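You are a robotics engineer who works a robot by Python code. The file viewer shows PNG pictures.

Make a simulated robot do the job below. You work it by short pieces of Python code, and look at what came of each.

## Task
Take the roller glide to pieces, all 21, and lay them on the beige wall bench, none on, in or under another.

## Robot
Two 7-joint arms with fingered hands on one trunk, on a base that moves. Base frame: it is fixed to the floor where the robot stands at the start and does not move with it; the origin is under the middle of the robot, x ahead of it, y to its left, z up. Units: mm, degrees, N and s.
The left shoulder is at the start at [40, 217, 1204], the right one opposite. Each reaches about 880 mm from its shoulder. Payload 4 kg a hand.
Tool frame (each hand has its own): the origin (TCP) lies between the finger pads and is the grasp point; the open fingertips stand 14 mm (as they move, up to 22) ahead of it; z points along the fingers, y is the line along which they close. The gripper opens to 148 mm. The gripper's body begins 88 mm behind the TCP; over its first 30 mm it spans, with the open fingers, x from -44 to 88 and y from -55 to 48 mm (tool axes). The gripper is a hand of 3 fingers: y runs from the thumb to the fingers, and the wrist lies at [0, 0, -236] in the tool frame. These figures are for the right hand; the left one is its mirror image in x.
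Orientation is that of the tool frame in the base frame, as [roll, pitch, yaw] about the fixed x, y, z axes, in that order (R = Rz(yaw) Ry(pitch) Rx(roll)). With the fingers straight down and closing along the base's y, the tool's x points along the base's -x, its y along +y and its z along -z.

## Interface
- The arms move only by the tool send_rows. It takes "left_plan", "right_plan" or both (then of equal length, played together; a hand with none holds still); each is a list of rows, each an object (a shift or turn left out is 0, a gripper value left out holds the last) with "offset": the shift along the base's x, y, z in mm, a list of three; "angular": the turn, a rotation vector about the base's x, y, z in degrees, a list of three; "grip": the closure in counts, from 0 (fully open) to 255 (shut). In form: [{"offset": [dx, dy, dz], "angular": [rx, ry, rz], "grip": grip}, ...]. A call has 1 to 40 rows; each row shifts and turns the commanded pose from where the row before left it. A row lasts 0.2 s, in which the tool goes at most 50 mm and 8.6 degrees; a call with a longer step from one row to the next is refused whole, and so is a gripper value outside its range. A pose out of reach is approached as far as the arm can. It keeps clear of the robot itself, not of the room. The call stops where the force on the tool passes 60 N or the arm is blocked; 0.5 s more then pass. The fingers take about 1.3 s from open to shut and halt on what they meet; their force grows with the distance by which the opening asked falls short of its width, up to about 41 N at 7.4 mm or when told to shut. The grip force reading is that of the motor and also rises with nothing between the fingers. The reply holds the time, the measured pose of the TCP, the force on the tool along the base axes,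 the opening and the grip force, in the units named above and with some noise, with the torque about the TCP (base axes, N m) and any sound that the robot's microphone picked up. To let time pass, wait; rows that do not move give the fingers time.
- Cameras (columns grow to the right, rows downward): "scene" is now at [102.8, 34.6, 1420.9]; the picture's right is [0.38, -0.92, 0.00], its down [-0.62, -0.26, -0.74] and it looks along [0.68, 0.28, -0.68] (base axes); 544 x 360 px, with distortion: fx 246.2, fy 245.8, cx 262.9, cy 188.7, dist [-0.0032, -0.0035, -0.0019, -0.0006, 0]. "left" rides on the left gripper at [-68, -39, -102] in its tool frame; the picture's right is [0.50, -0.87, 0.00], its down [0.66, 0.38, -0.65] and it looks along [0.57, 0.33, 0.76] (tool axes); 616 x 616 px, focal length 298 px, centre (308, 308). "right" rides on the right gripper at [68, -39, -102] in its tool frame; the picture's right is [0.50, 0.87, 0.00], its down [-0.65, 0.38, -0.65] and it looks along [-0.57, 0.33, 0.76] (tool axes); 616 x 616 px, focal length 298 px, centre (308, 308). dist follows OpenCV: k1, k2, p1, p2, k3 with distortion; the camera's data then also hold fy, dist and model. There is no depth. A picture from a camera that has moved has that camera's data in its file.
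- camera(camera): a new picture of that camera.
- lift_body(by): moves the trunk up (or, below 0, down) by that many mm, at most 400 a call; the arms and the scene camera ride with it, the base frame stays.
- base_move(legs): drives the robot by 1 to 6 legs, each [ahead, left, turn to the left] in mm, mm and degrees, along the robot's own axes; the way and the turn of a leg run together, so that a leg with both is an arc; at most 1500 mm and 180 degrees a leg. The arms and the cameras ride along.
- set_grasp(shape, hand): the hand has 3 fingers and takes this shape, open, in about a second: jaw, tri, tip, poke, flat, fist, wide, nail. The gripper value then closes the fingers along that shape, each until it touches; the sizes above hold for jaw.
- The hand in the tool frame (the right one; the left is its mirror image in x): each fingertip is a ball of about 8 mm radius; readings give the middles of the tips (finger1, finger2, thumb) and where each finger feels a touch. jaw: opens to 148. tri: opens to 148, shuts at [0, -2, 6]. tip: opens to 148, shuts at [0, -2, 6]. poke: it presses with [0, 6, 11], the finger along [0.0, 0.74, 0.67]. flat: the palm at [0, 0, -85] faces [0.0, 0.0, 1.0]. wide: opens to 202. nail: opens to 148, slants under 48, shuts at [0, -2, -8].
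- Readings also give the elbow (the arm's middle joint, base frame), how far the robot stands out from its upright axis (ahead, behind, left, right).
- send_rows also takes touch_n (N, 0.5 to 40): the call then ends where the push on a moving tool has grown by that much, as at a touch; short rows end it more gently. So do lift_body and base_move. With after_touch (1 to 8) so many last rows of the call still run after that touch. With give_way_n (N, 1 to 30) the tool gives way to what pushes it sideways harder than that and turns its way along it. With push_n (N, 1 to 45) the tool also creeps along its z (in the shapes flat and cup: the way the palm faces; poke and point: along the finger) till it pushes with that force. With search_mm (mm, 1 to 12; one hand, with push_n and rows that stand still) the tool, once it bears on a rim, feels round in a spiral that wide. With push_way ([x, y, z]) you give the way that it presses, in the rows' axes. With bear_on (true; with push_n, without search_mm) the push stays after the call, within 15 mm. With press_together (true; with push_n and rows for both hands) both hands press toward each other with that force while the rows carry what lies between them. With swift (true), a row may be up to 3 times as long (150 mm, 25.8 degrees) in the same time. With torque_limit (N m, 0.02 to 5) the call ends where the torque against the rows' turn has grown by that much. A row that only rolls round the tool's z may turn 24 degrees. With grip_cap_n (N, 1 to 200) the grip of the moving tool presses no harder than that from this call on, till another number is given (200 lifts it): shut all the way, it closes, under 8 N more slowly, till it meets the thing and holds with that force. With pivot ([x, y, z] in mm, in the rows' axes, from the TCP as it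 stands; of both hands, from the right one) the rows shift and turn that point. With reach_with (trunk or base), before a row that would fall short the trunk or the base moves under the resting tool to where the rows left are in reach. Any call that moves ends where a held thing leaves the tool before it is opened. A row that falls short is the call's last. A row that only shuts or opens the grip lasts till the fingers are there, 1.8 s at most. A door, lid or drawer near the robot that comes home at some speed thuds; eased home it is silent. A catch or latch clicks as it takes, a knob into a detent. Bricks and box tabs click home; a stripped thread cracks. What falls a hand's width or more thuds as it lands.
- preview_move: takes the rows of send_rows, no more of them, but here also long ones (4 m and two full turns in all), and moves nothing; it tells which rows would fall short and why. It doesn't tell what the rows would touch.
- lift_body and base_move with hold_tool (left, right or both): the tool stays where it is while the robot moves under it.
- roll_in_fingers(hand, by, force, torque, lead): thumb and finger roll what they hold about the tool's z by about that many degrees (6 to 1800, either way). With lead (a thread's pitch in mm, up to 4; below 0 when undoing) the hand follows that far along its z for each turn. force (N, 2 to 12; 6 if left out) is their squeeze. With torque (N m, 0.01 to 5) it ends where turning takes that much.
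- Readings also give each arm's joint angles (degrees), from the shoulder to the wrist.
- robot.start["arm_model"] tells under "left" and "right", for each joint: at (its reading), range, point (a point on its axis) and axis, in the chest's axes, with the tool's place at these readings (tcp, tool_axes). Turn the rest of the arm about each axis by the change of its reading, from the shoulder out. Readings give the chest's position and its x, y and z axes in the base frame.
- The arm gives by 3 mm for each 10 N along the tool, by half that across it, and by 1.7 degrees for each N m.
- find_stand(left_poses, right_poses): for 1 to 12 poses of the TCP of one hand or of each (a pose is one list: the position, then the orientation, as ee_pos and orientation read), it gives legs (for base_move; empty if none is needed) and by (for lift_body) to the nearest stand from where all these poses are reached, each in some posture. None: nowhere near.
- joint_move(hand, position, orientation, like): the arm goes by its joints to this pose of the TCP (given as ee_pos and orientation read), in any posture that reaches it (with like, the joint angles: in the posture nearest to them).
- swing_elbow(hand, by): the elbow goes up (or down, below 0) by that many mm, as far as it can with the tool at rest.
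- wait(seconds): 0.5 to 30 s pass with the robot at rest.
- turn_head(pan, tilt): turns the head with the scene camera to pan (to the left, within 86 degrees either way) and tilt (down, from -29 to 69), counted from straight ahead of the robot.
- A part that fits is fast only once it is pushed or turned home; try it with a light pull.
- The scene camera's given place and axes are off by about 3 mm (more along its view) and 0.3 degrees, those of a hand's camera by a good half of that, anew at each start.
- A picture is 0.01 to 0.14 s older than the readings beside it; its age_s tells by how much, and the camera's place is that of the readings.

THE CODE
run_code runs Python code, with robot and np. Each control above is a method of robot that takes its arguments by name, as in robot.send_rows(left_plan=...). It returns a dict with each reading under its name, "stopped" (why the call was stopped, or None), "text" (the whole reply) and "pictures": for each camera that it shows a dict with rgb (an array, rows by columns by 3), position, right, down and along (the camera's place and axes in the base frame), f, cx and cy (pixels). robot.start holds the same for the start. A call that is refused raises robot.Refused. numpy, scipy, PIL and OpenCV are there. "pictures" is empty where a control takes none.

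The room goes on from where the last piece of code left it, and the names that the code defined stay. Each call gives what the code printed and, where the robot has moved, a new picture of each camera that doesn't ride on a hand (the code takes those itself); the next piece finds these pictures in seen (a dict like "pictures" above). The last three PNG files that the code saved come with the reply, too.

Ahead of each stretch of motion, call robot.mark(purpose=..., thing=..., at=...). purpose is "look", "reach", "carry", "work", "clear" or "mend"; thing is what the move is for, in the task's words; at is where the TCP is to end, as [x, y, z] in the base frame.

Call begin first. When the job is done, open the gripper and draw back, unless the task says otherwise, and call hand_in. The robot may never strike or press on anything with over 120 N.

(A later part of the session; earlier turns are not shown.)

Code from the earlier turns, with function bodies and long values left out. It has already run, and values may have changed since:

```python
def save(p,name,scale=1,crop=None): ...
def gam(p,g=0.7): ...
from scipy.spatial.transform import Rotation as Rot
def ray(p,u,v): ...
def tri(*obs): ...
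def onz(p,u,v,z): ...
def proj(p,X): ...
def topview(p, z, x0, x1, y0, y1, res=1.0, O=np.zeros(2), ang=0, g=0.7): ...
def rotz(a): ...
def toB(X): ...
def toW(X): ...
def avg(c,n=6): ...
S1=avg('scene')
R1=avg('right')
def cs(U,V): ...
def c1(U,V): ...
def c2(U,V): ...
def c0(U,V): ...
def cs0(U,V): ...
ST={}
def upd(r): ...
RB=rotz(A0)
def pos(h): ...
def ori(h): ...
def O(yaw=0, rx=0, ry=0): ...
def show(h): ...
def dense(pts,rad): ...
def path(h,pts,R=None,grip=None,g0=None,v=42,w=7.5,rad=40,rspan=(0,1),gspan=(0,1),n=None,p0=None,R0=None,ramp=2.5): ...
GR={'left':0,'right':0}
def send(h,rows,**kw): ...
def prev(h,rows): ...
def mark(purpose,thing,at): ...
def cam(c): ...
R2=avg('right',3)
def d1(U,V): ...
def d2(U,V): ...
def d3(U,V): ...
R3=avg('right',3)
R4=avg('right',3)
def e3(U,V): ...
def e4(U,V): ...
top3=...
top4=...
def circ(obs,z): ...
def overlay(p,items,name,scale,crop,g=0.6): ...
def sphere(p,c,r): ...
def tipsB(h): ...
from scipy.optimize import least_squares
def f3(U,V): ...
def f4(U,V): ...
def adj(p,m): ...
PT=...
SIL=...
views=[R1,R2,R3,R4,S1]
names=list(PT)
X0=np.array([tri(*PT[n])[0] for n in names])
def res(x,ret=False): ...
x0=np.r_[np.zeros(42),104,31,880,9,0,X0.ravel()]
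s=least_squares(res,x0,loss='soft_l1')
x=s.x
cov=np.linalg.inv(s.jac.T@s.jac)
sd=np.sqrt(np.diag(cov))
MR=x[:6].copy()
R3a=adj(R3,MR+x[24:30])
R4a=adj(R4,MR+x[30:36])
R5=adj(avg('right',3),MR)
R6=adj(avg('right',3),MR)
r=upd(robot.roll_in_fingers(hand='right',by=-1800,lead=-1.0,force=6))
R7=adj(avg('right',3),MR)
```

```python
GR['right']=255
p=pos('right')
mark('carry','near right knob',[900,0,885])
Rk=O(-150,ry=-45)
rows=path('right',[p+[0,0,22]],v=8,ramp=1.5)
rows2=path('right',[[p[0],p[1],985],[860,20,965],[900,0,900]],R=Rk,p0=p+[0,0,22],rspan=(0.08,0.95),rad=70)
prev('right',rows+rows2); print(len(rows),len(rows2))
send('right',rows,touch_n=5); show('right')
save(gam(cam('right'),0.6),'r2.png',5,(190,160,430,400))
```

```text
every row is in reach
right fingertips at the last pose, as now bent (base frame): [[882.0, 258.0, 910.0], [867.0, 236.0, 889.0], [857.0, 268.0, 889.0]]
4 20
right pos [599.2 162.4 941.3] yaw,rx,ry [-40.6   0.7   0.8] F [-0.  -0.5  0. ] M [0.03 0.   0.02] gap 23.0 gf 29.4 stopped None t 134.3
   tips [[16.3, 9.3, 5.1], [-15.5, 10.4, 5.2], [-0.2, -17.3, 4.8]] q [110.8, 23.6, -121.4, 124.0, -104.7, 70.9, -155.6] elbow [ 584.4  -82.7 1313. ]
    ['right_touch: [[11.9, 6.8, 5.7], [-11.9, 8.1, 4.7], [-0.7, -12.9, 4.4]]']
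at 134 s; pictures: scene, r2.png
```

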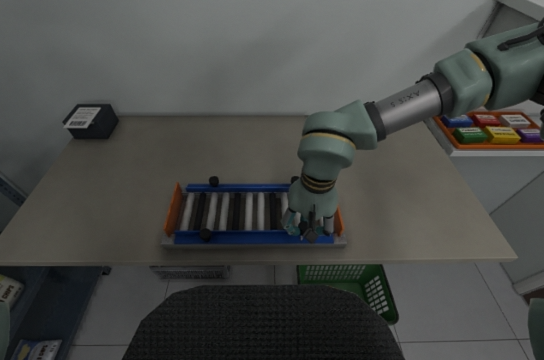

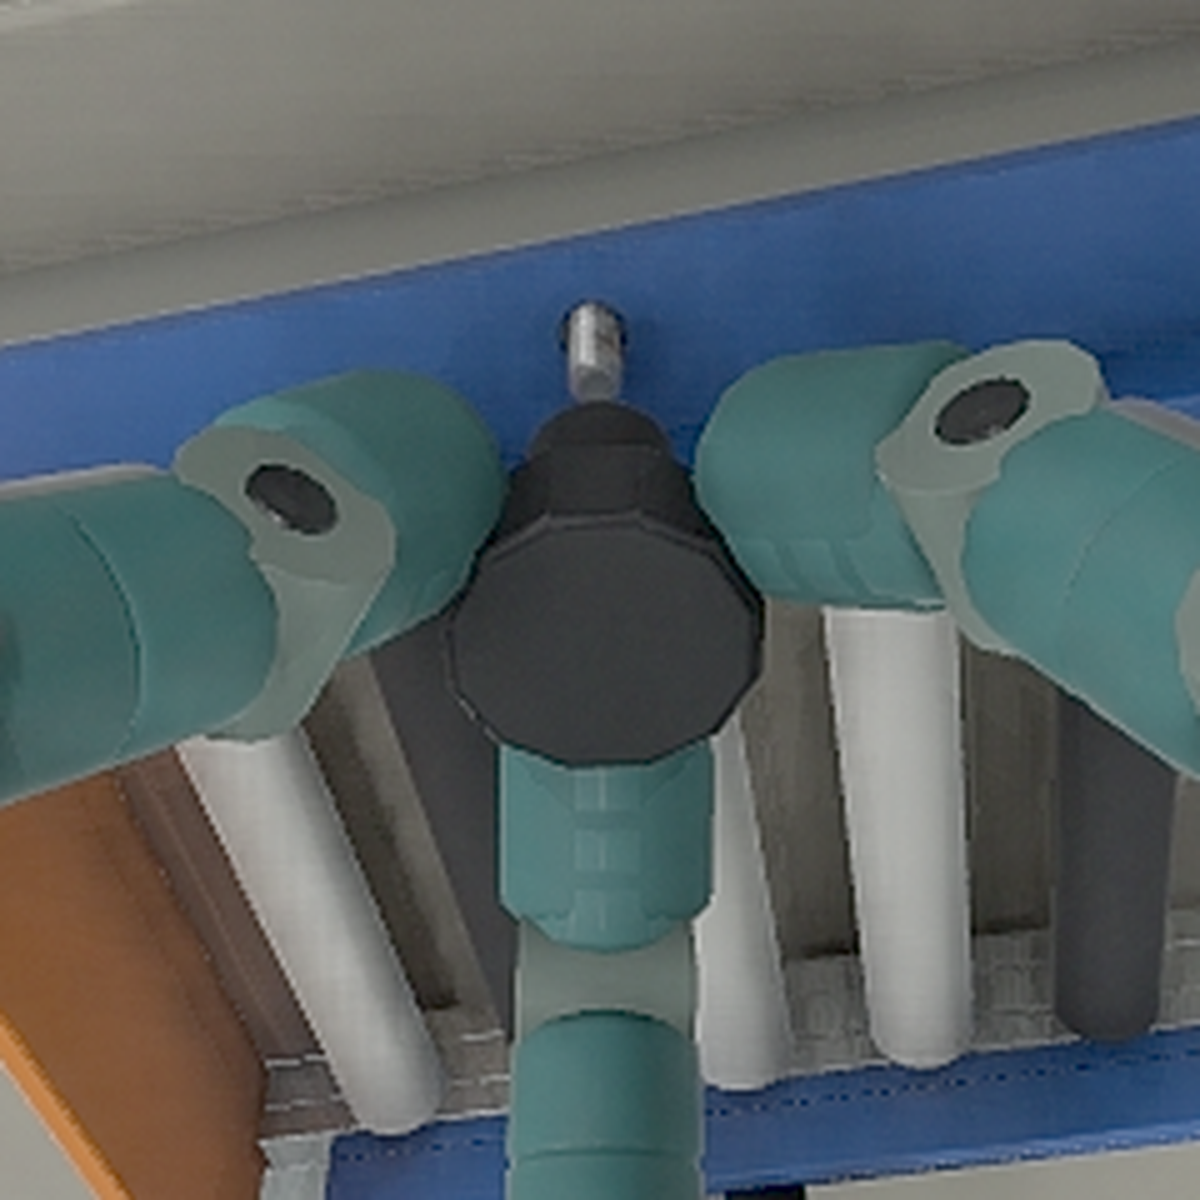

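```python
p=pos('right')
K1=[790,-225]
mark('carry','near right knob',[*K1,885])
rows=path('right',[[p[0],p[1],990],[*K1,975],[*K1,897]],R=O(-130),rspan=(0.05,0.9),rad=60)
pv=robot.preview_move(right_plan=rows)['text'];print(pv,len(rows))
if pv.startswith('every'):
    send('right',rows,grip_cap_n=12); show('right')
    send('right',path('right',[[*K1,878]],R=O(-130),v=2.5,ramp=1),touch_n=2); show('right')
    save(gam(cam('right'),0.6),'r2.png',5,(190,160,430,400))
```

```text
every row is in reach
right fingertips at the last pose, as now bent (base frame): [[836.0, 18.0, 892.0], [825.0, -11.0, 892.0], [806.0, 14.0, 892.0]] 17
right pos [ 791.5 -225.1  897.8] yaw,rx,ry [-1.296e+02  1.000e-01  0.000e+00] F [-0.4  0.2  0.1] M [ 0.02  0.04 -0.05] gap 21.6 gf 8.2 stopped None t 139.0
   tips [[16.0, 9.9, 6.0], [-16.7, 10.0, 6.0], [-0.2, -19.2, 5.0]] q [96.8, 47.7, -122.2, 56.7, -94.2, 83.2, -160.2] elbow [ 523.5 -215.8 1218.5]
    ['right_touch: [[12.2, 7.8, 6.6], [-12.3, 7.5, 6.4], [0.9, -12.9, 6.0]]']
right pos [ 790.6 -224.   878.1] yaw,rx,ry [-130.1   -0.4    0.2] F [ 0.3 -0.1  0.1] M [-0.02 -0.   -0.03] gap 22.0 gf 8.8 stopped None t 141.2
   tips [[16.0, 9.9, 6.0], [-17.1, 10.0, 5.6], [-0.3, -18.3, 5.5]] q [94.4, 47.4, -121.7, 56.7, -94.3, 80.8, -158.2] elbow [ 522.5 -215.  1210.6]
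    ['right_touch: [[10.9, 7.9, 7.0], [-12.4, 7.2, 6.5], [-0.5, -13.1, 6.4]]']
at 141 s; pictures: scene, r2.png
```

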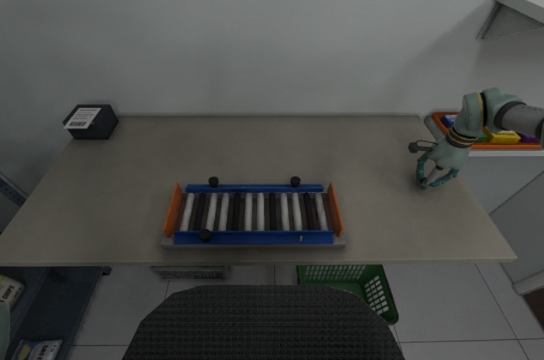

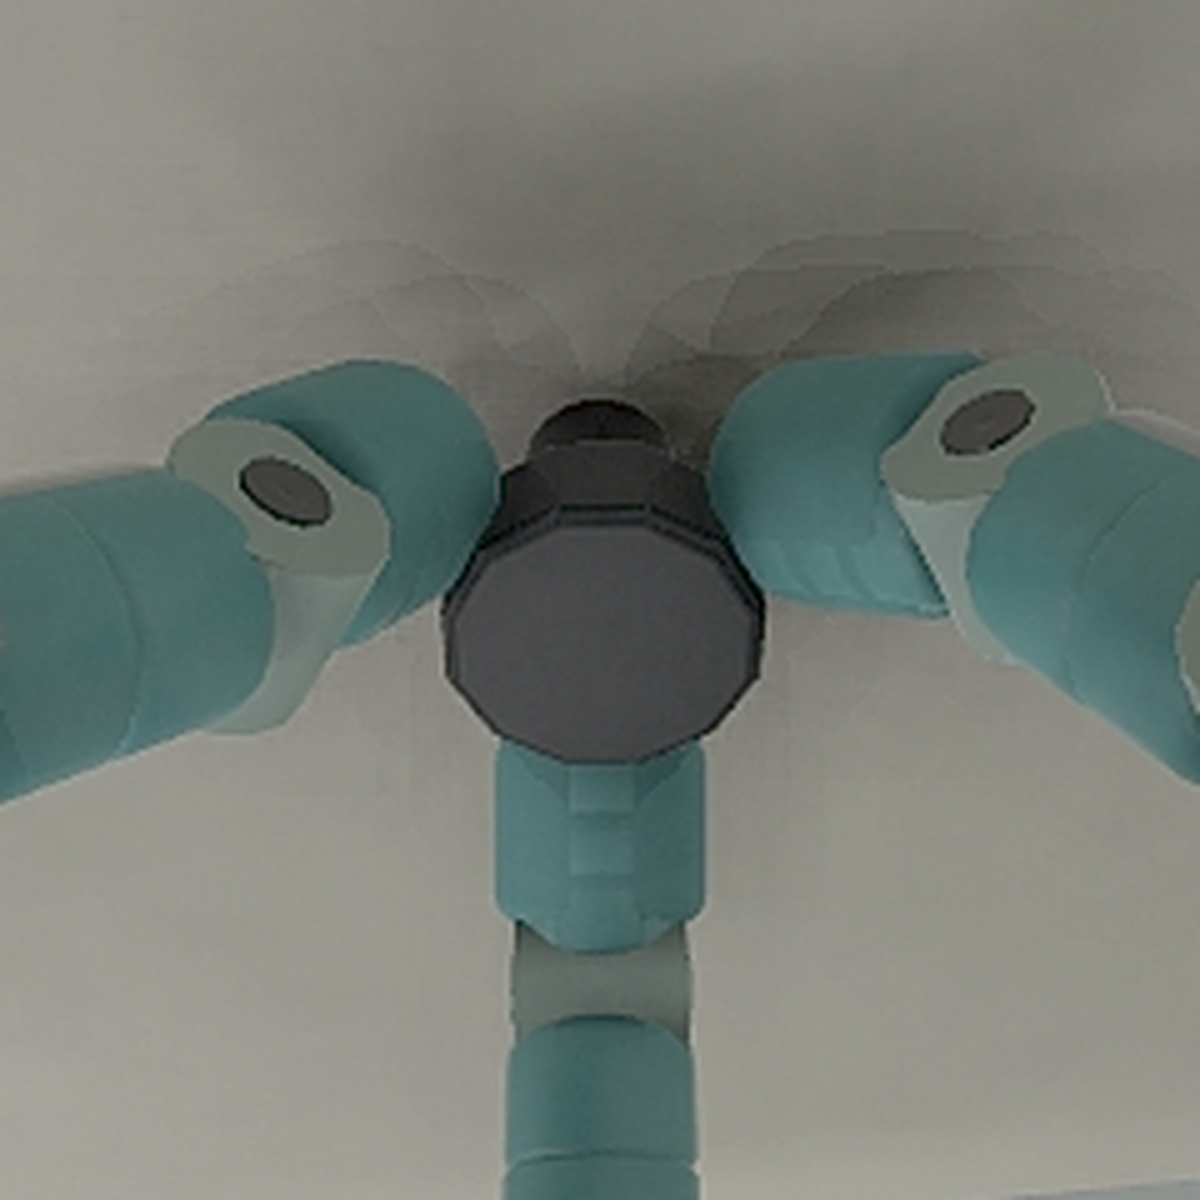

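```python
send('right',path('right',[[*K1,866]],R=O(-130),v=1.5,ramp=1),touch_n=2); show('right')
save(gam(cam('right'),0.6),'r2.png',5,(190,160,430,400))
```

```text
right pos [ 789.5 -223.9  878.2] yaw,rx,ry [-130.1   -0.4    0.2] F [-0.4 -0.2  2.2] M [ 0.01 -0.   -0.01] gap 22.1 gf 9.4 stopped stopped in row 3 (right hand): the force on the tool changed by as much as was asked; the commanded pose now lies on the row's line, as far along as the tool got t 142.4
   tips [[16.0, 9.9, 6.0], [-17.1, 10.0, 5.6], [-0.3, -18.3, 5.5]] q [94.4, 47.5, -121.7, 56.9, -94.4, 80.7, -158.1] elbow [ 522.5 -215.  1210.6]
    ['right_touch: [[11.0, 8.0, 5.8], [-11.5, 6.7, 5.4], [-1.0, -13.1, 6.3]]', "stopped in row 3 (right hand): the force on the tool changed by as much as was asked; the commanded pose now lies on the row's line, as far along as the tool got"]
at 142 s; pictures: scene, r2.png
```

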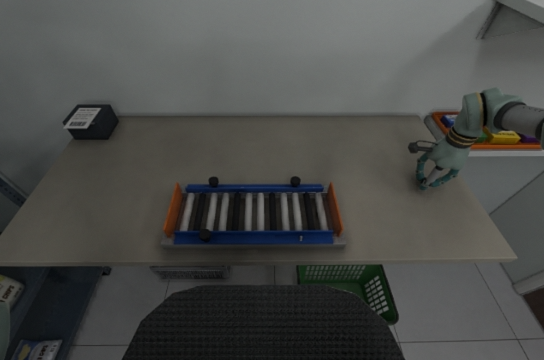

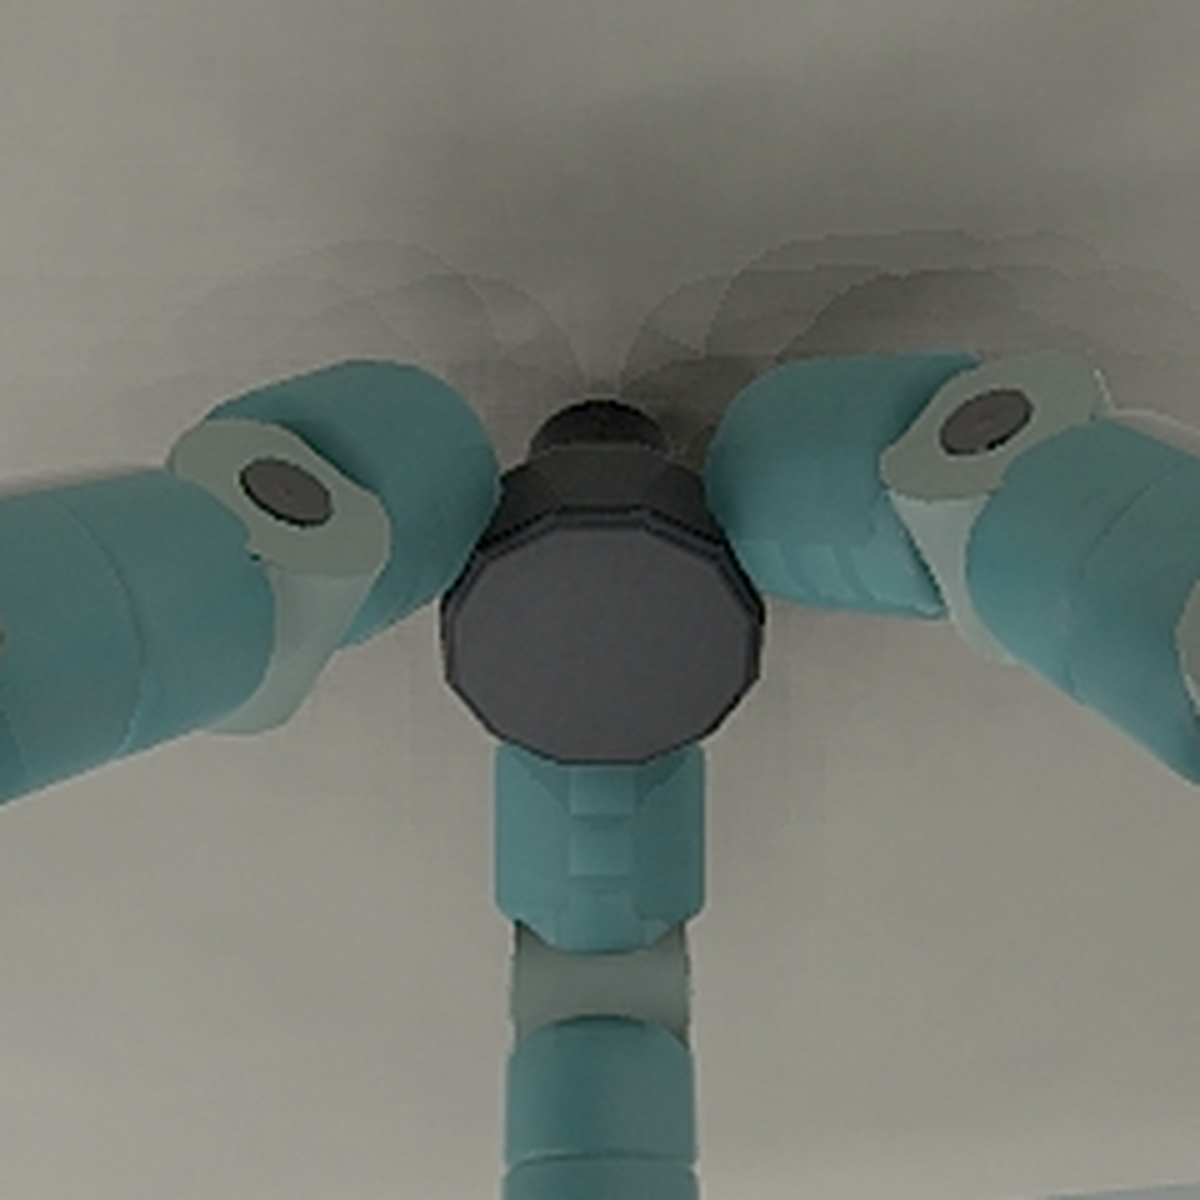

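```python
ZB=850
def release(h,thing,g,up=0,n=3):
    mark('clear',thing,pos(h)+[0,0,up])
    send(h,[{'grip':g}])
p=pos('right')
mark('clear','near right knob',p+[0,0,60])
send('right',[{'grip':183}]); show('right')
save(gam(cam('right'),0.6),'r1.png',3,(160,130,460,430))
KFR=[763.3,165.5]
mark('reach','far right knob',[*KFR,911])
rows=path('right',[[p[0],p[1],975],[*KFR,985],[*KFR,932]],R=O(110),rspan=(0.08,0.95),rad=55)
send('right',rows); show('right')
R8=adj(avg('right',3),MR)
overlay(R8,[([[*KFR,909.5]],'yellow'),([[KFR[0]+13.9*np.cos(t),KFR[1]+13.9*np.sin(t),909.5] for t in np.linspace(0,6.3,30)],'red')],'r2.png',5,(190,140,430,380))
```

```text
right pos [ 789.2 -224.4  877.6] yaw,rx,ry [-130.1   -0.4    0.2] F [0.2 0.  0.3] M [ 0.01 -0.01 -0.02] gap 39.8 gf 0.1 stopped None t 143.5
   tips [[24.3, 14.8, 5.4], [-24.7, 15.1, 5.5], [-0.6, -29.3, 5.9]] q [94.4, 47.6, -121.7, 57.1, -94.4, 80.7, -158.0] elbow [ 521.5 -216.1 1209.5]
right pos [762.2 166.  933. ] yaw,rx,ry [110.3  -0.4   0.2] F [0.6 0.4 0.5] M [ 0.    0.   -0.02] gap 40.1 gf 0.0 stopped None t 148.9
   tips [[24.3, 14.8, 5.4], [-24.7, 15.1, 5.5], [-0.6, -29.3, 5.9]] q [97.3, 19.8, -108.7, 85.2, -108.0, 89.0, 16.6] elbow [ 608.2  -61.5 1239.8]
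at 149 s; pictures: scene, r1.png, r2.png
```

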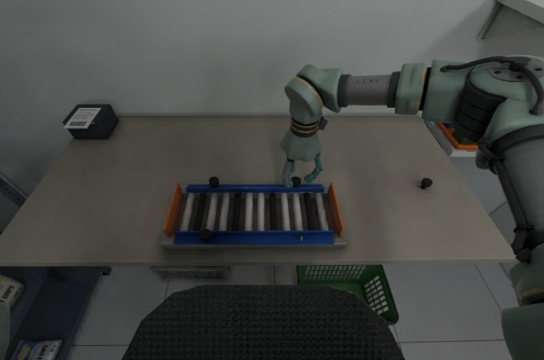

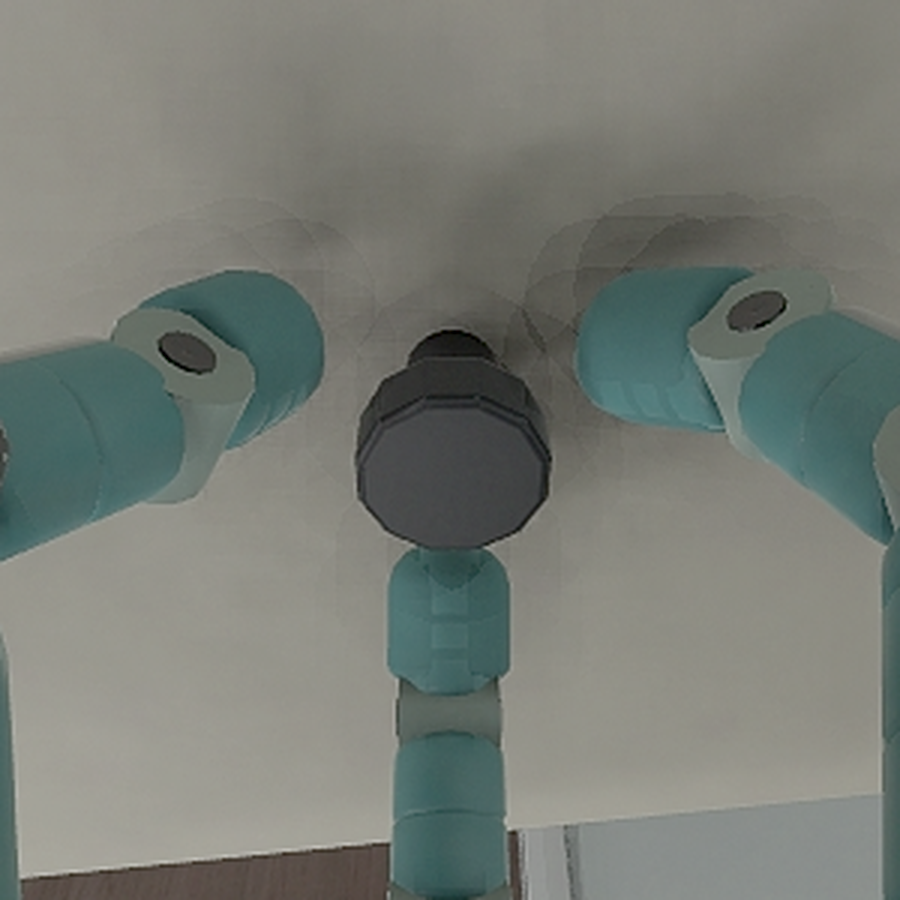

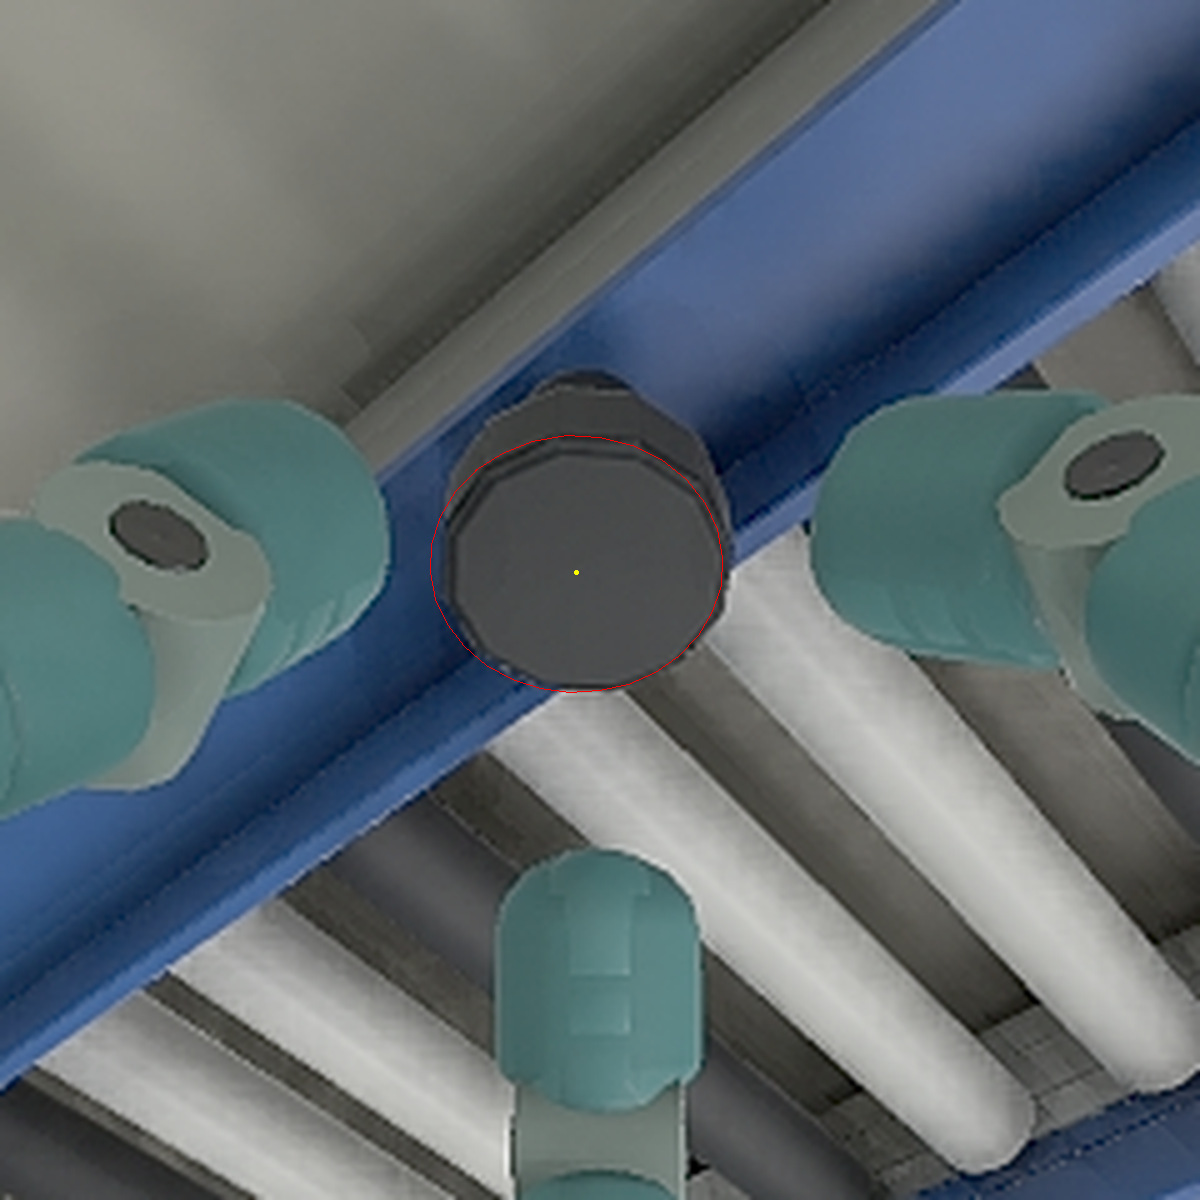

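```python
c=toB(onz(R8,190+587/5,140+574/5,909.5));print(c)
send('right',path('right',[[c[0],c[1],911.5]],R=O(110),v=5,ramp=1.5),touch_n=4); show('right')
if ST['stopped'] is None:
    mark('work','far right knob',[c[0],c[1],917])
    r=upd(robot.roll_in_fingers(hand='right',by=-1800,lead=-1.0,force=6))
    print(r['stopped'],r['text'].split('head pan')[1]); show('right')
save(gam(cam('right'),0.6),'r2.png',4,(190,160,430,400))
```

```text
[762.5 164.9 909.5]
right pos [762.2 165.  910.1] yaw,rx,ry [109.8   0.   -0.4] F [-0.6 -0.3  0.8] M [-0.05  0.06  0.03] gap 40.1 gf 0.0 stopped None t 150.5
   tips [[24.3, 14.8, 5.4], [-24.7, 15.1, 5.5], [-0.6, -29.3, 5.9]] q [94.9, 19.9, -108.9, 85.1, -109.5, 86.7, 18.5] elbow [ 610.1  -63.3 1225. ]
None , tilt: [-0.1, 50.1]
fingers rolled: -890.0
strokes: 6
right pos [764.1 165.3 914.2] yaw,rx,ry [-80.7  -0.7   0.4] F [-0.7  0.7  0.1] M [0.   0.01 0.04] gap 33.2 gf 0.0 stopped None t 214.5
   tips [[21.6, 11.7, 5.8], [-22.6, 12.5, 6.8], [0.2, -24.0, 7.0]] q [100.8, 16.9, -118.9, 83.5, -98.2, 78.9, -150.9] elbow [ 611.1  -46.4 1261.9]
    ['fingers rolled: -890.0']
at 215 s; pictures: scene, r2.png
```

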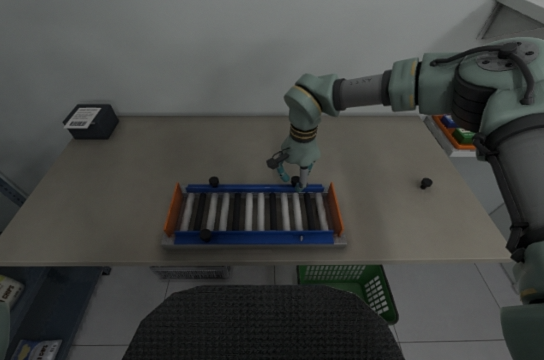

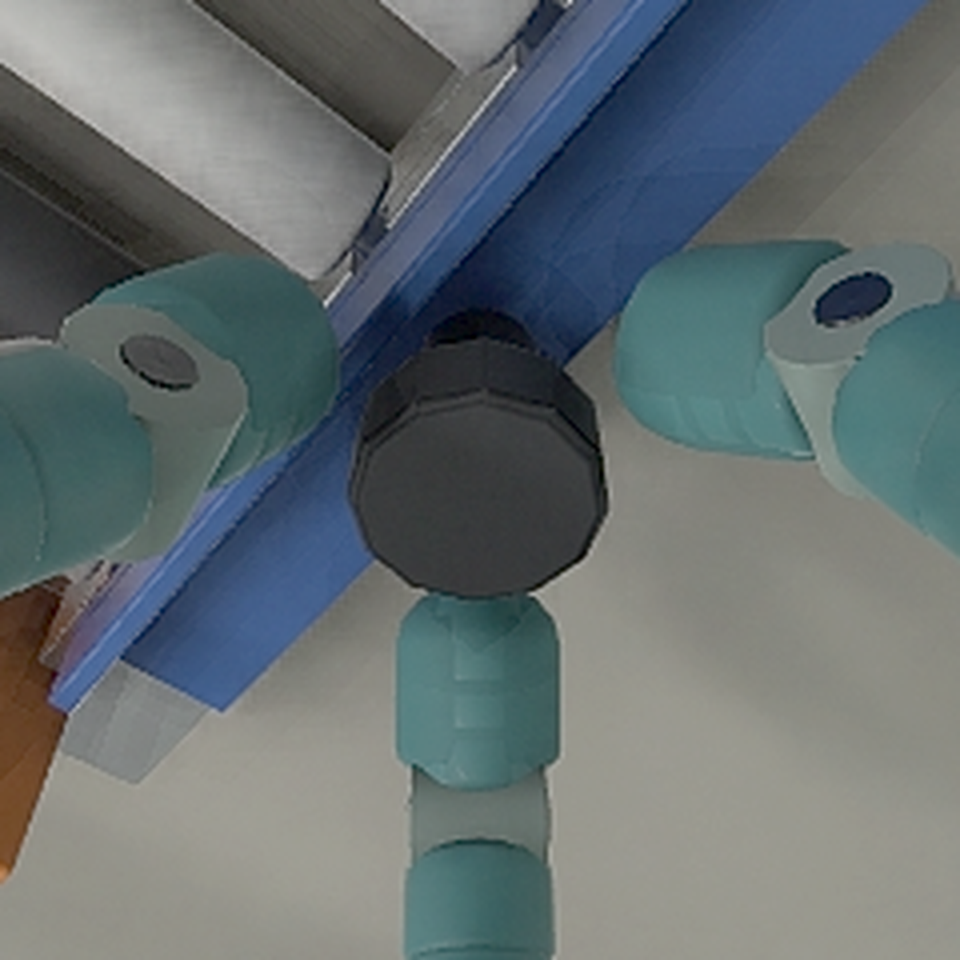

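```python
def undo(h,n=3):
    for i in range(n):
        r=upd(robot.roll_in_fingers(hand=h,by=-1800,lead=-1.0,force=6))
        print(r['stopped'],r.get('fingers rolled'),r.get('strokes')); show(h)
        if r['stopped']: break
    if r['stopped'] and 'come off' in r['stopped']: GR[h]=255; return True
    return False
ok=undo('right',1)
save(gam(cam('right'),0.6),'r2.png',4,(190,160,430,400))
```

```text
it has come off its thread and is still held -720.0 5
right pos [764.6 164.3 921.2] yaw,rx,ry [-81.   -0.9   0.5] F [-1.2 -0.2  0.5] M [-0.02 -0.01 -0.04] gap 24.3 gf 6.3 stopped it has come off its thread and is still held t 269.3
   tips [[17.1, 9.9, 5.2], [-16.3, 9.3, 5.1], [0.6, -18.5, 6.6]] q [101.6, 16.7, -118.9, 83.5, -97.8, 79.7, -150.9] elbow [ 609.7  -43.5 1262.7]
    ['right_touch: [[12.2, 7.2, 6.1], [-11.2, 7.3, 5.1], [-0.3, -12.8, 5.7]]', 'fingers rolled: -720.0', 'stopped: it has come off its thread and is still held']
at 269 s; pictures: scene, r2.png
```

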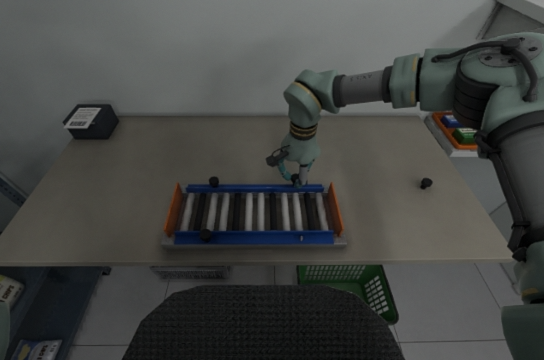

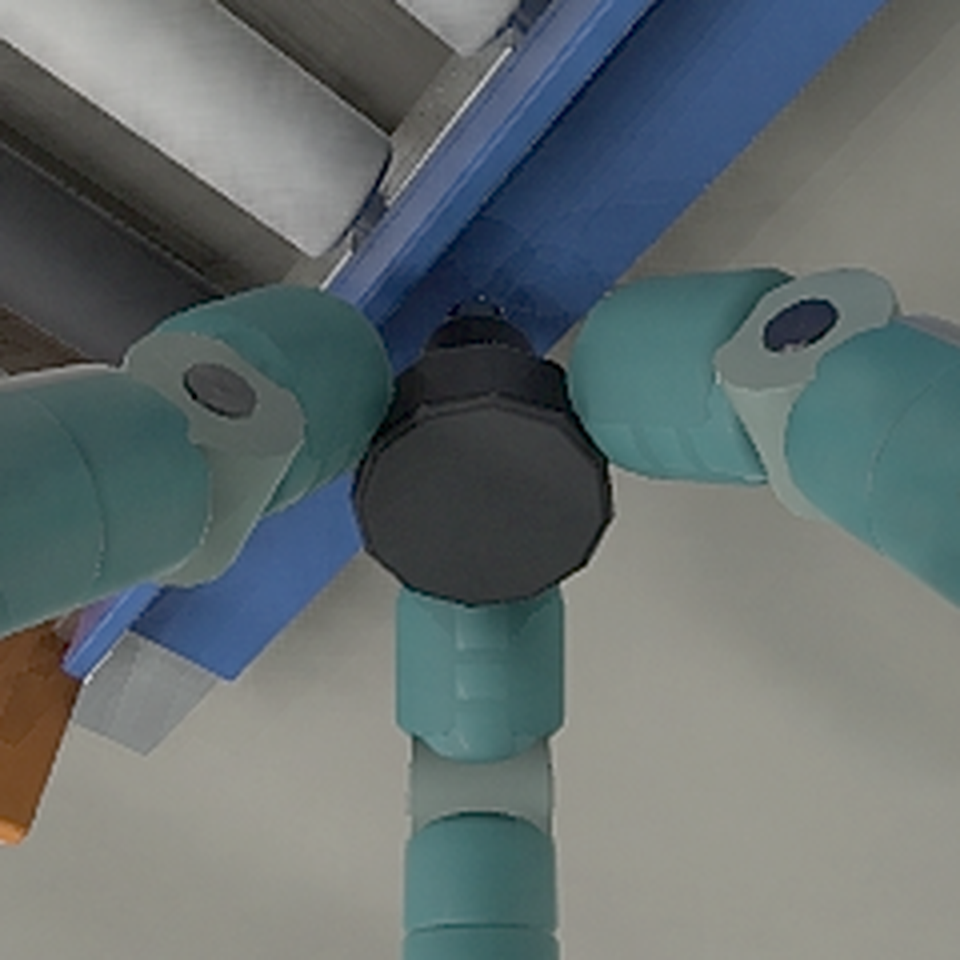

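```python
def send2(rl,rr,**kw):
    n=max(len(rl),len(rr)); rl=rl+[{}]*(n-len(rl)); rr=rr+[{}]*(n-len(rr))
    z={'offset':[0,0,0]}
    rl=[x or z for x in rl]; rr=[x or z for x in rr]
    r=upd(robot.send_rows(left_plan=rl,right_plan=rr,**kw))
    for h,rows in (('left',rl),('right',rr)):
        for x in rows:
            if 'grip' in x: GR[h]=x['grip']
    return r
def okprev(**kw):
    t=robot.preview_move(**{h+'_plan':v for h,v in kw.items()})['text']
    if not t.startswith('every'): print(t)
    return t.startswith('every')
KNL=[597.0,387.5];KFL=[761.5,387.3];K2=[805,-160]
mark('reach','near left knob',[*KNL,911])
upd(robot.set_grasp(shape='tip',hand='left'))
p=pos('right')
mark('carry','far right knob',[*K2,879])
rl=path('left',[[*KNL,1020],[*KNL,945]],R=O(-20),grip=183,rad=80)
rr=path('right',[[p[0],p[1],995],[*K2,975],[*K2,888]],R=O(180),rspan=(0.1,0.9),rad=45,n=len(rl))
print(len(rl),len(rr))
if okprev(left=rl) and okprev(right=rr):
    send2(rl,rr,grip_cap_n=12); show('right'); show('left')
    send('right',path('right',[[*K2,874]],R=O(180),v=2.5,ramp=1),touch_n=2); show('right')
    save(gam(cam('right'),0.6),'r2.png',4,(190,160,430,400))
    L1=avg('left',3)
    overlay(L1,[([[*KNL,909.5]],'yellow'),([[KNL[0]+13.9*np.cos(t),KNL[1]+13.9*np.sin(t),909.5] for t in np.linspace(0,6.3,30)],'red')],'l2.png',5,(190,140,430,380))
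    save(gam(L1,0.6),'l1.png',2)
```

```text
16 19
left hand would fall short: row 9, 10, 11, 12, 13, 14, 15 (row 9: joint 2, 6 at its end (1 is at the shoulder); short by 21.0 mm and 1.0 degrees; another posture of the arm reaches the last pose; with reach_with the robot looks for a place from which the rows are in reach)
left fingertips at the last pose, as now bent (base frame): [[537.0, 575.0, 939.0], [395.0, 584.0, 939.0], [458.0, 457.0, 939.0]]
at 270 s; pictures: scene
```

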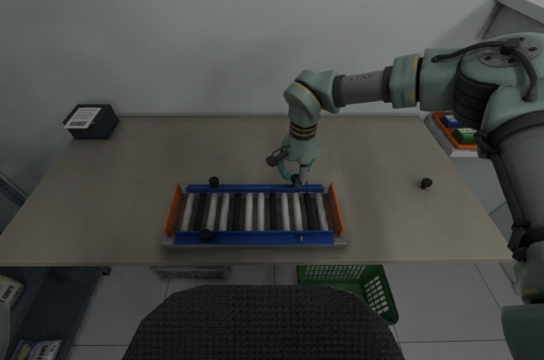

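```python
AM=robot.start['arm_model']
def fk(h,q,allp=False):
    m=AM[h];Rm=np.eye(3);t=np.zeros(3);ps=[];ax=[]
    for i in range(7):
        a=np.array(m['axis'][i]);a=a/np.linalg.norm(a);p=np.array(m['point'][i])
        ps.append(Rm@p+t);ax.append(Rm@a)
        Ri=Rot.from_rotvec(a*np.radians(q[i]-m['at'][i])).as_matrix()
        t=t+Rm@(p-Ri@p);Rm=Rm@Ri
    C=RB.T@np.array(ST['chest axes']).T;c=RB.T@np.array(ST['chest position'])
    X=C@(Rm@np.array(m['tcp'])+t)+c;Rt=C@Rm@np.array(m['tool_axes']).T
    if allp: return X,Rt,np.array([C@p+c for p in ps])
    return X,Rt
for h in ['left','right']:
    X,Rt,ps=fk(h,ST[h+'_joint angles'],True);print(h,X.round(1),pos(h).round(1));print(ps.round())
X,Rt,ps=fk('left',[93.4,29.5,-94,125.5,-122,104.5,153],True);print(X.round(),Rt.round(2),ps.round())
def ik(h,X,R,q0,wq=0.01):
    rg=np.array(AM[h]['range']);q0=np.clip(q0,rg[:,0]+3.01,rg[:,1]-3.01)
    def f(q):
        x,r=fk(h,q);return np.r_[x-X,3*Rot.from_matrix(r@R.T).as_rotvec(degrees=True),wq*(q-q0)]
    s=least_squares(f,q0,bounds=(rg[:,0]+3,rg[:,1]-3));return s.x,np.linalg.norm(s.fun[:6])
rng=np.random.default_rng(0);rg=np.array(AM['left']['range']);sol=[]
for i in range(40):
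    q,e=ik('left',np.array([*KNL,1000]),O(0),rng.uniform(rg[:,0],rg[:,1]))
    if e<1: sol.append(np.r_[q,fk('left',q,True)[2][3]])
sol=np.array(sol);print(sol[np.argsort(sol[:,2])].round().astype(int))
```

```text
left [ 380.   840.8 1116.3] [ 383.1  841.5 1114.6]
[[ 259.  400. 1206.]
 [ 259.  470. 1206.]
 [ 356.  515. 1229.]
 [ 569.  646. 1290.]
 [ 522.  723. 1316.]
 [ 379.  841. 1352.]
 [ 380.  841. 1297.]]
right [761.6 163.7 924.6] [764.5 164.4 921.1]
[[ 258.  107. 1206.]
 [ 258.   37. 1206.]
 [ 360.    5. 1227.]
 [ 611.  -44. 1264.]
 [ 677.   16. 1235.]
 [ 762.  167. 1160.]
 [ 762.  166. 1105.]]
[593. 344. 971.] [[ 1. -0.  0.]
 [-0. -1.  0.]
 [ 0. -0. -1.]] [[ 259.  400. 1206.]
 [ 259.  470. 1206.]
 [ 354.  524. 1212.]
 [ 592.  623. 1224.]
 [ 612.  532. 1219.]
 [ 592.  344. 1207.]
 [ 592.  344. 1152.]]
[[ 124   29 -127  127  -94   69  -24  546  624 1375]
 [  89   37  -82  127 -127  119  -39  570  664 1204]
 [  82   35  -73  127 -136  131  -46  572  658 1169]
 [  79   35  -70  127  142 -135 -128  572  654 1157]
 [  76   34  -66  127 -144  141  -53  572  650 1144]]
at 270 s; pictures: none, as the robot has not moved
```

```python
qa=np.array(ST['left_joint angles'])
for tgt in ([*KNL,1000],[600,440,1050]):
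  qb,e=ik('left',np.array(tgt),O(-20),np.array([97,33,-95,127,-118,103,-50]));print(qb.round(),e)
  for t in np.linspace(0,1,9):
    X,Rt,ps=fk('left',qa+t*(qb-qa),True);print(round(t,2),'tcp',X.round(),'z',Rt[:,2].round(2),'wrist',ps[5].round(),'elbow',ps[3].round())
```

```text
[  99.   37.  -95.  127. -117.  104.  -53.] 0.00020874589813792726
0.0 tcp [ 380.  841. 1116.] z [ 0. -0. -1.] wrist [ 379.  841. 1352.] elbow [ 569.  646. 1290.]
0.12 tcp [ 288.  791. 1216.] z [-0.35  0.01 -0.94] wrist [ 369.  788. 1437.] elbow [ 566.  650. 1295.]
0.25 tcp [ 244.  693. 1309.] z [-0.58 -0.08 -0.81] wrist [ 381.  713. 1500.] elbow [ 564.  651. 1299.]
0.38 tcp [ 255.  568. 1365.] z [-0.66 -0.25 -0.71] wrist [ 412.  627. 1532.] elbow [ 565.  650. 1299.]
0.5 tcp [ 312.  447. 1366.] z [-0.61 -0.4  -0.69] wrist [ 456.  541. 1528.] elbow [ 566.  650. 1296.]
0.62 tcp [ 395.  357. 1312.] z [-0.46 -0.47 -0.75] wrist [ 505.  467. 1490.] elbow [ 568.  650. 1289.]
0.75 tcp [ 481.  317. 1218.] z [-0.29 -0.41 -0.87] wrist [ 550.  413. 1422.] elbow [ 569.  652. 1278.]
0.88 tcp [ 552.  331. 1107.] z [-0.13 -0.24 -0.96] wrist [ 583.  386. 1334.] elbow [ 569.  657. 1266.]
1.0 tcp [ 597.  387. 1000.] z [-0. -0. -1.] wrist [ 597.  387. 1236.] elbow [ 566.  665. 1252.]
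[ 106.   46.  -94.  127. -111.  109.  -64.] 0.0009560143650392208
0.0 tcp [ 380.  841. 1116.] z [ 0. -0. -1.] wrist [ 379.  841. 1352.] elbow [ 569.  646. 1290.]
0.12 tcp [ 285.  795. 1214.] z [-0.32  0.01 -0.95] wrist [ 360.  792. 1437.] elbow [ 561.  656. 1299.]
0.25 tcp [ 236.  702. 1303.] z [-0.54 -0.08 -0.84] wrist [ 363.  721. 1501.] elbow [ 554.  663. 1306.]
0.38 tcp [ 242.  584. 1359.] z [-0.62 -0.24 -0.75] wrist [ 387.  641. 1536.] elbow [ 549.  668. 1310.]
0.5 tcp [ 296.  470. 1367.] z [-0.56 -0.39 -0.73] wrist [ 428.  563. 1539.] elbow [ 545.  674. 1311.]
0.62 tcp [ 381.  388. 1326.] z [-0.42 -0.46 -0.78] wrist [ 480.  497. 1510.] elbow [ 542.  680. 1308.]
0.75 tcp [ 473.  356. 1246.] z [-0.25 -0.41 -0.88] wrist [ 532.  453. 1453.] elbow [ 539.  687. 1301.]
0.88 tcp [ 551.  377. 1148.] z [-0.1  -0.24 -0.97] wrist [ 575.  434. 1375.] elbow [ 534.  697. 1292.]
1.0 tcp [ 600.  440. 1050.] z [-0. -0. -1.] wrist [ 600.  440. 1286.] elbow [ 526.  709. 1281.]
at 270 s; pictures: none, as the robot has not moved
```

```python
p=pos('right')
mark('carry','far right knob',[*K2,879])
rr=path('right',[[p[0],p[1],995],[*K2,975],[*K2,888]],R=O(180),rspan=(0.1,0.9),rad=45)
if okprev(right=rr):
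    send('right',rr,grip_cap_n=12); show('right')
    send('right',path('right',[[*K2,874]],R=O(180),v=2.5,ramp=1),touch_n=2); show('right')
    save(gam(cam('right'),0.6),'r2.png',3,(190,160,430,400))
```

```text
right pos [ 805.2 -161.6  888.8] yaw,rx,ry [-1.797e+02  0.000e+00 -1.000e-01] F [-0.3  1.2 -0.3] M [ 0.03 -0.03  0.  ] gap 24.2 gf 12.3 stopped None t 274.9
   tips [[17.1, 9.9, 5.2], [-16.3, 9.3, 5.1], [0.0, -18.8, 4.9]] q [96.1, 43.5, -121.4, 62.0, -95.5, 80.6, -99.5] elbow [ 539.5 -196.2 1219.1]
    ['right_touch: [[12.1, 7.1, 5.9], [-10.0, 7.2, 6.0], [-0.3, -12.7, 5.7]]']
right pos [ 805.7 -158.8  877.8] yaw,rx,ry [ 1.798e+02 -1.000e-01  0.000e+00] F [-0.5  0.5  1. ] M [-0.02 -0.   -0.03] gap 24.3 gf 12.2 stopped stopped in row 7 (right hand): the force on the tool changed by as much as was asked; the commanded pose now lies on the row's line, as far along as the tool got t 276.8
   tips [[17.1, 9.9, 5.2], [-16.1, 9.2, 4.8], [0.0, -18.8, 4.9]] q [94.8, 43.0, -121.1, 61.7, -95.5, 79.6, -98.2] elbow [ 542.7 -190.5 1216.2]
    ['right_touch: [[12.3, 5.9, 5.7], [-10.9, 7.3, 5.5], [-0.8, -12.4, 5.3]]', "stopped in row 7 (right hand): the force on the tool changed by as much as was asked; the commanded pose now lies on the row's line, as far along as the tool got"]
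at 277 s; pictures: scene, r2.png
```

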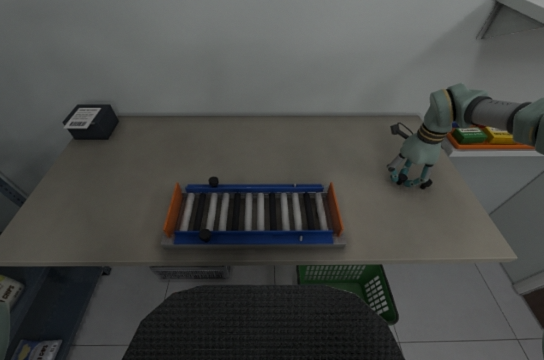

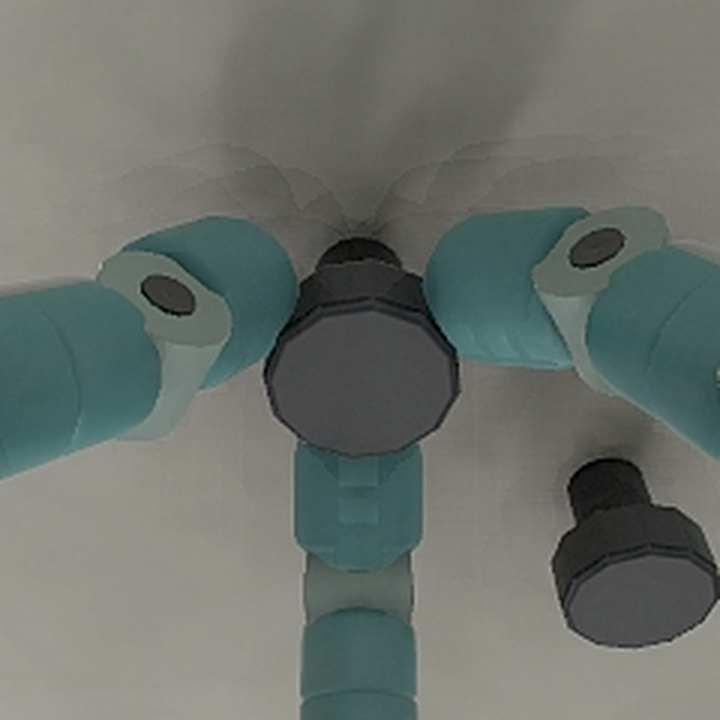

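```python
p=pos('right')
mark('clear','far right knob',p+[0,0,60])
send('right',[{'grip':183}])
PR=[680,71.7]
mark('reach','right end plate',[PR[0],PR[1]-3.5,906])
rows=path('right',[[p[0],p[1],975],[PR[0],PR[1]-3.5,985],[PR[0],PR[1]-3.5,940]],R=O(180),rad=50)
send('right',rows); show('right')
R9=adj(avg('right',3),MR)
def box(x0,x1,y0,y1,z): return [[x0,y0,z],[x1,y0,z],[x1,y1,z],[x0,y1,z],[x0,y0,z]]
overlay(R9,[(box(608.5,752,69.2,74.2,912.5),'yellow')],'r2.png',2,(0,0,616,616))
```

```text
right pos [677.3  69.2 940.6] yaw,rx,ry [ 1.798e+02 -1.000e-01  0.000e+00] F [-0.3  0.1 -0.5] M [-0.01  0.    0.01] gap 42.6 gf 0.0 stopped None t 280.6
   tips [[25.1, 15.2, 5.0], [-23.7, 15.3, 6.8], [0.2, -28.5, 6.1]] q [105.6, 37.5, -117.1, 111.3, -108.3, 82.3, -43.6] elbow [ 555.8 -162.9 1275.7]
at 281 s; pictures: scene, r2.png
```

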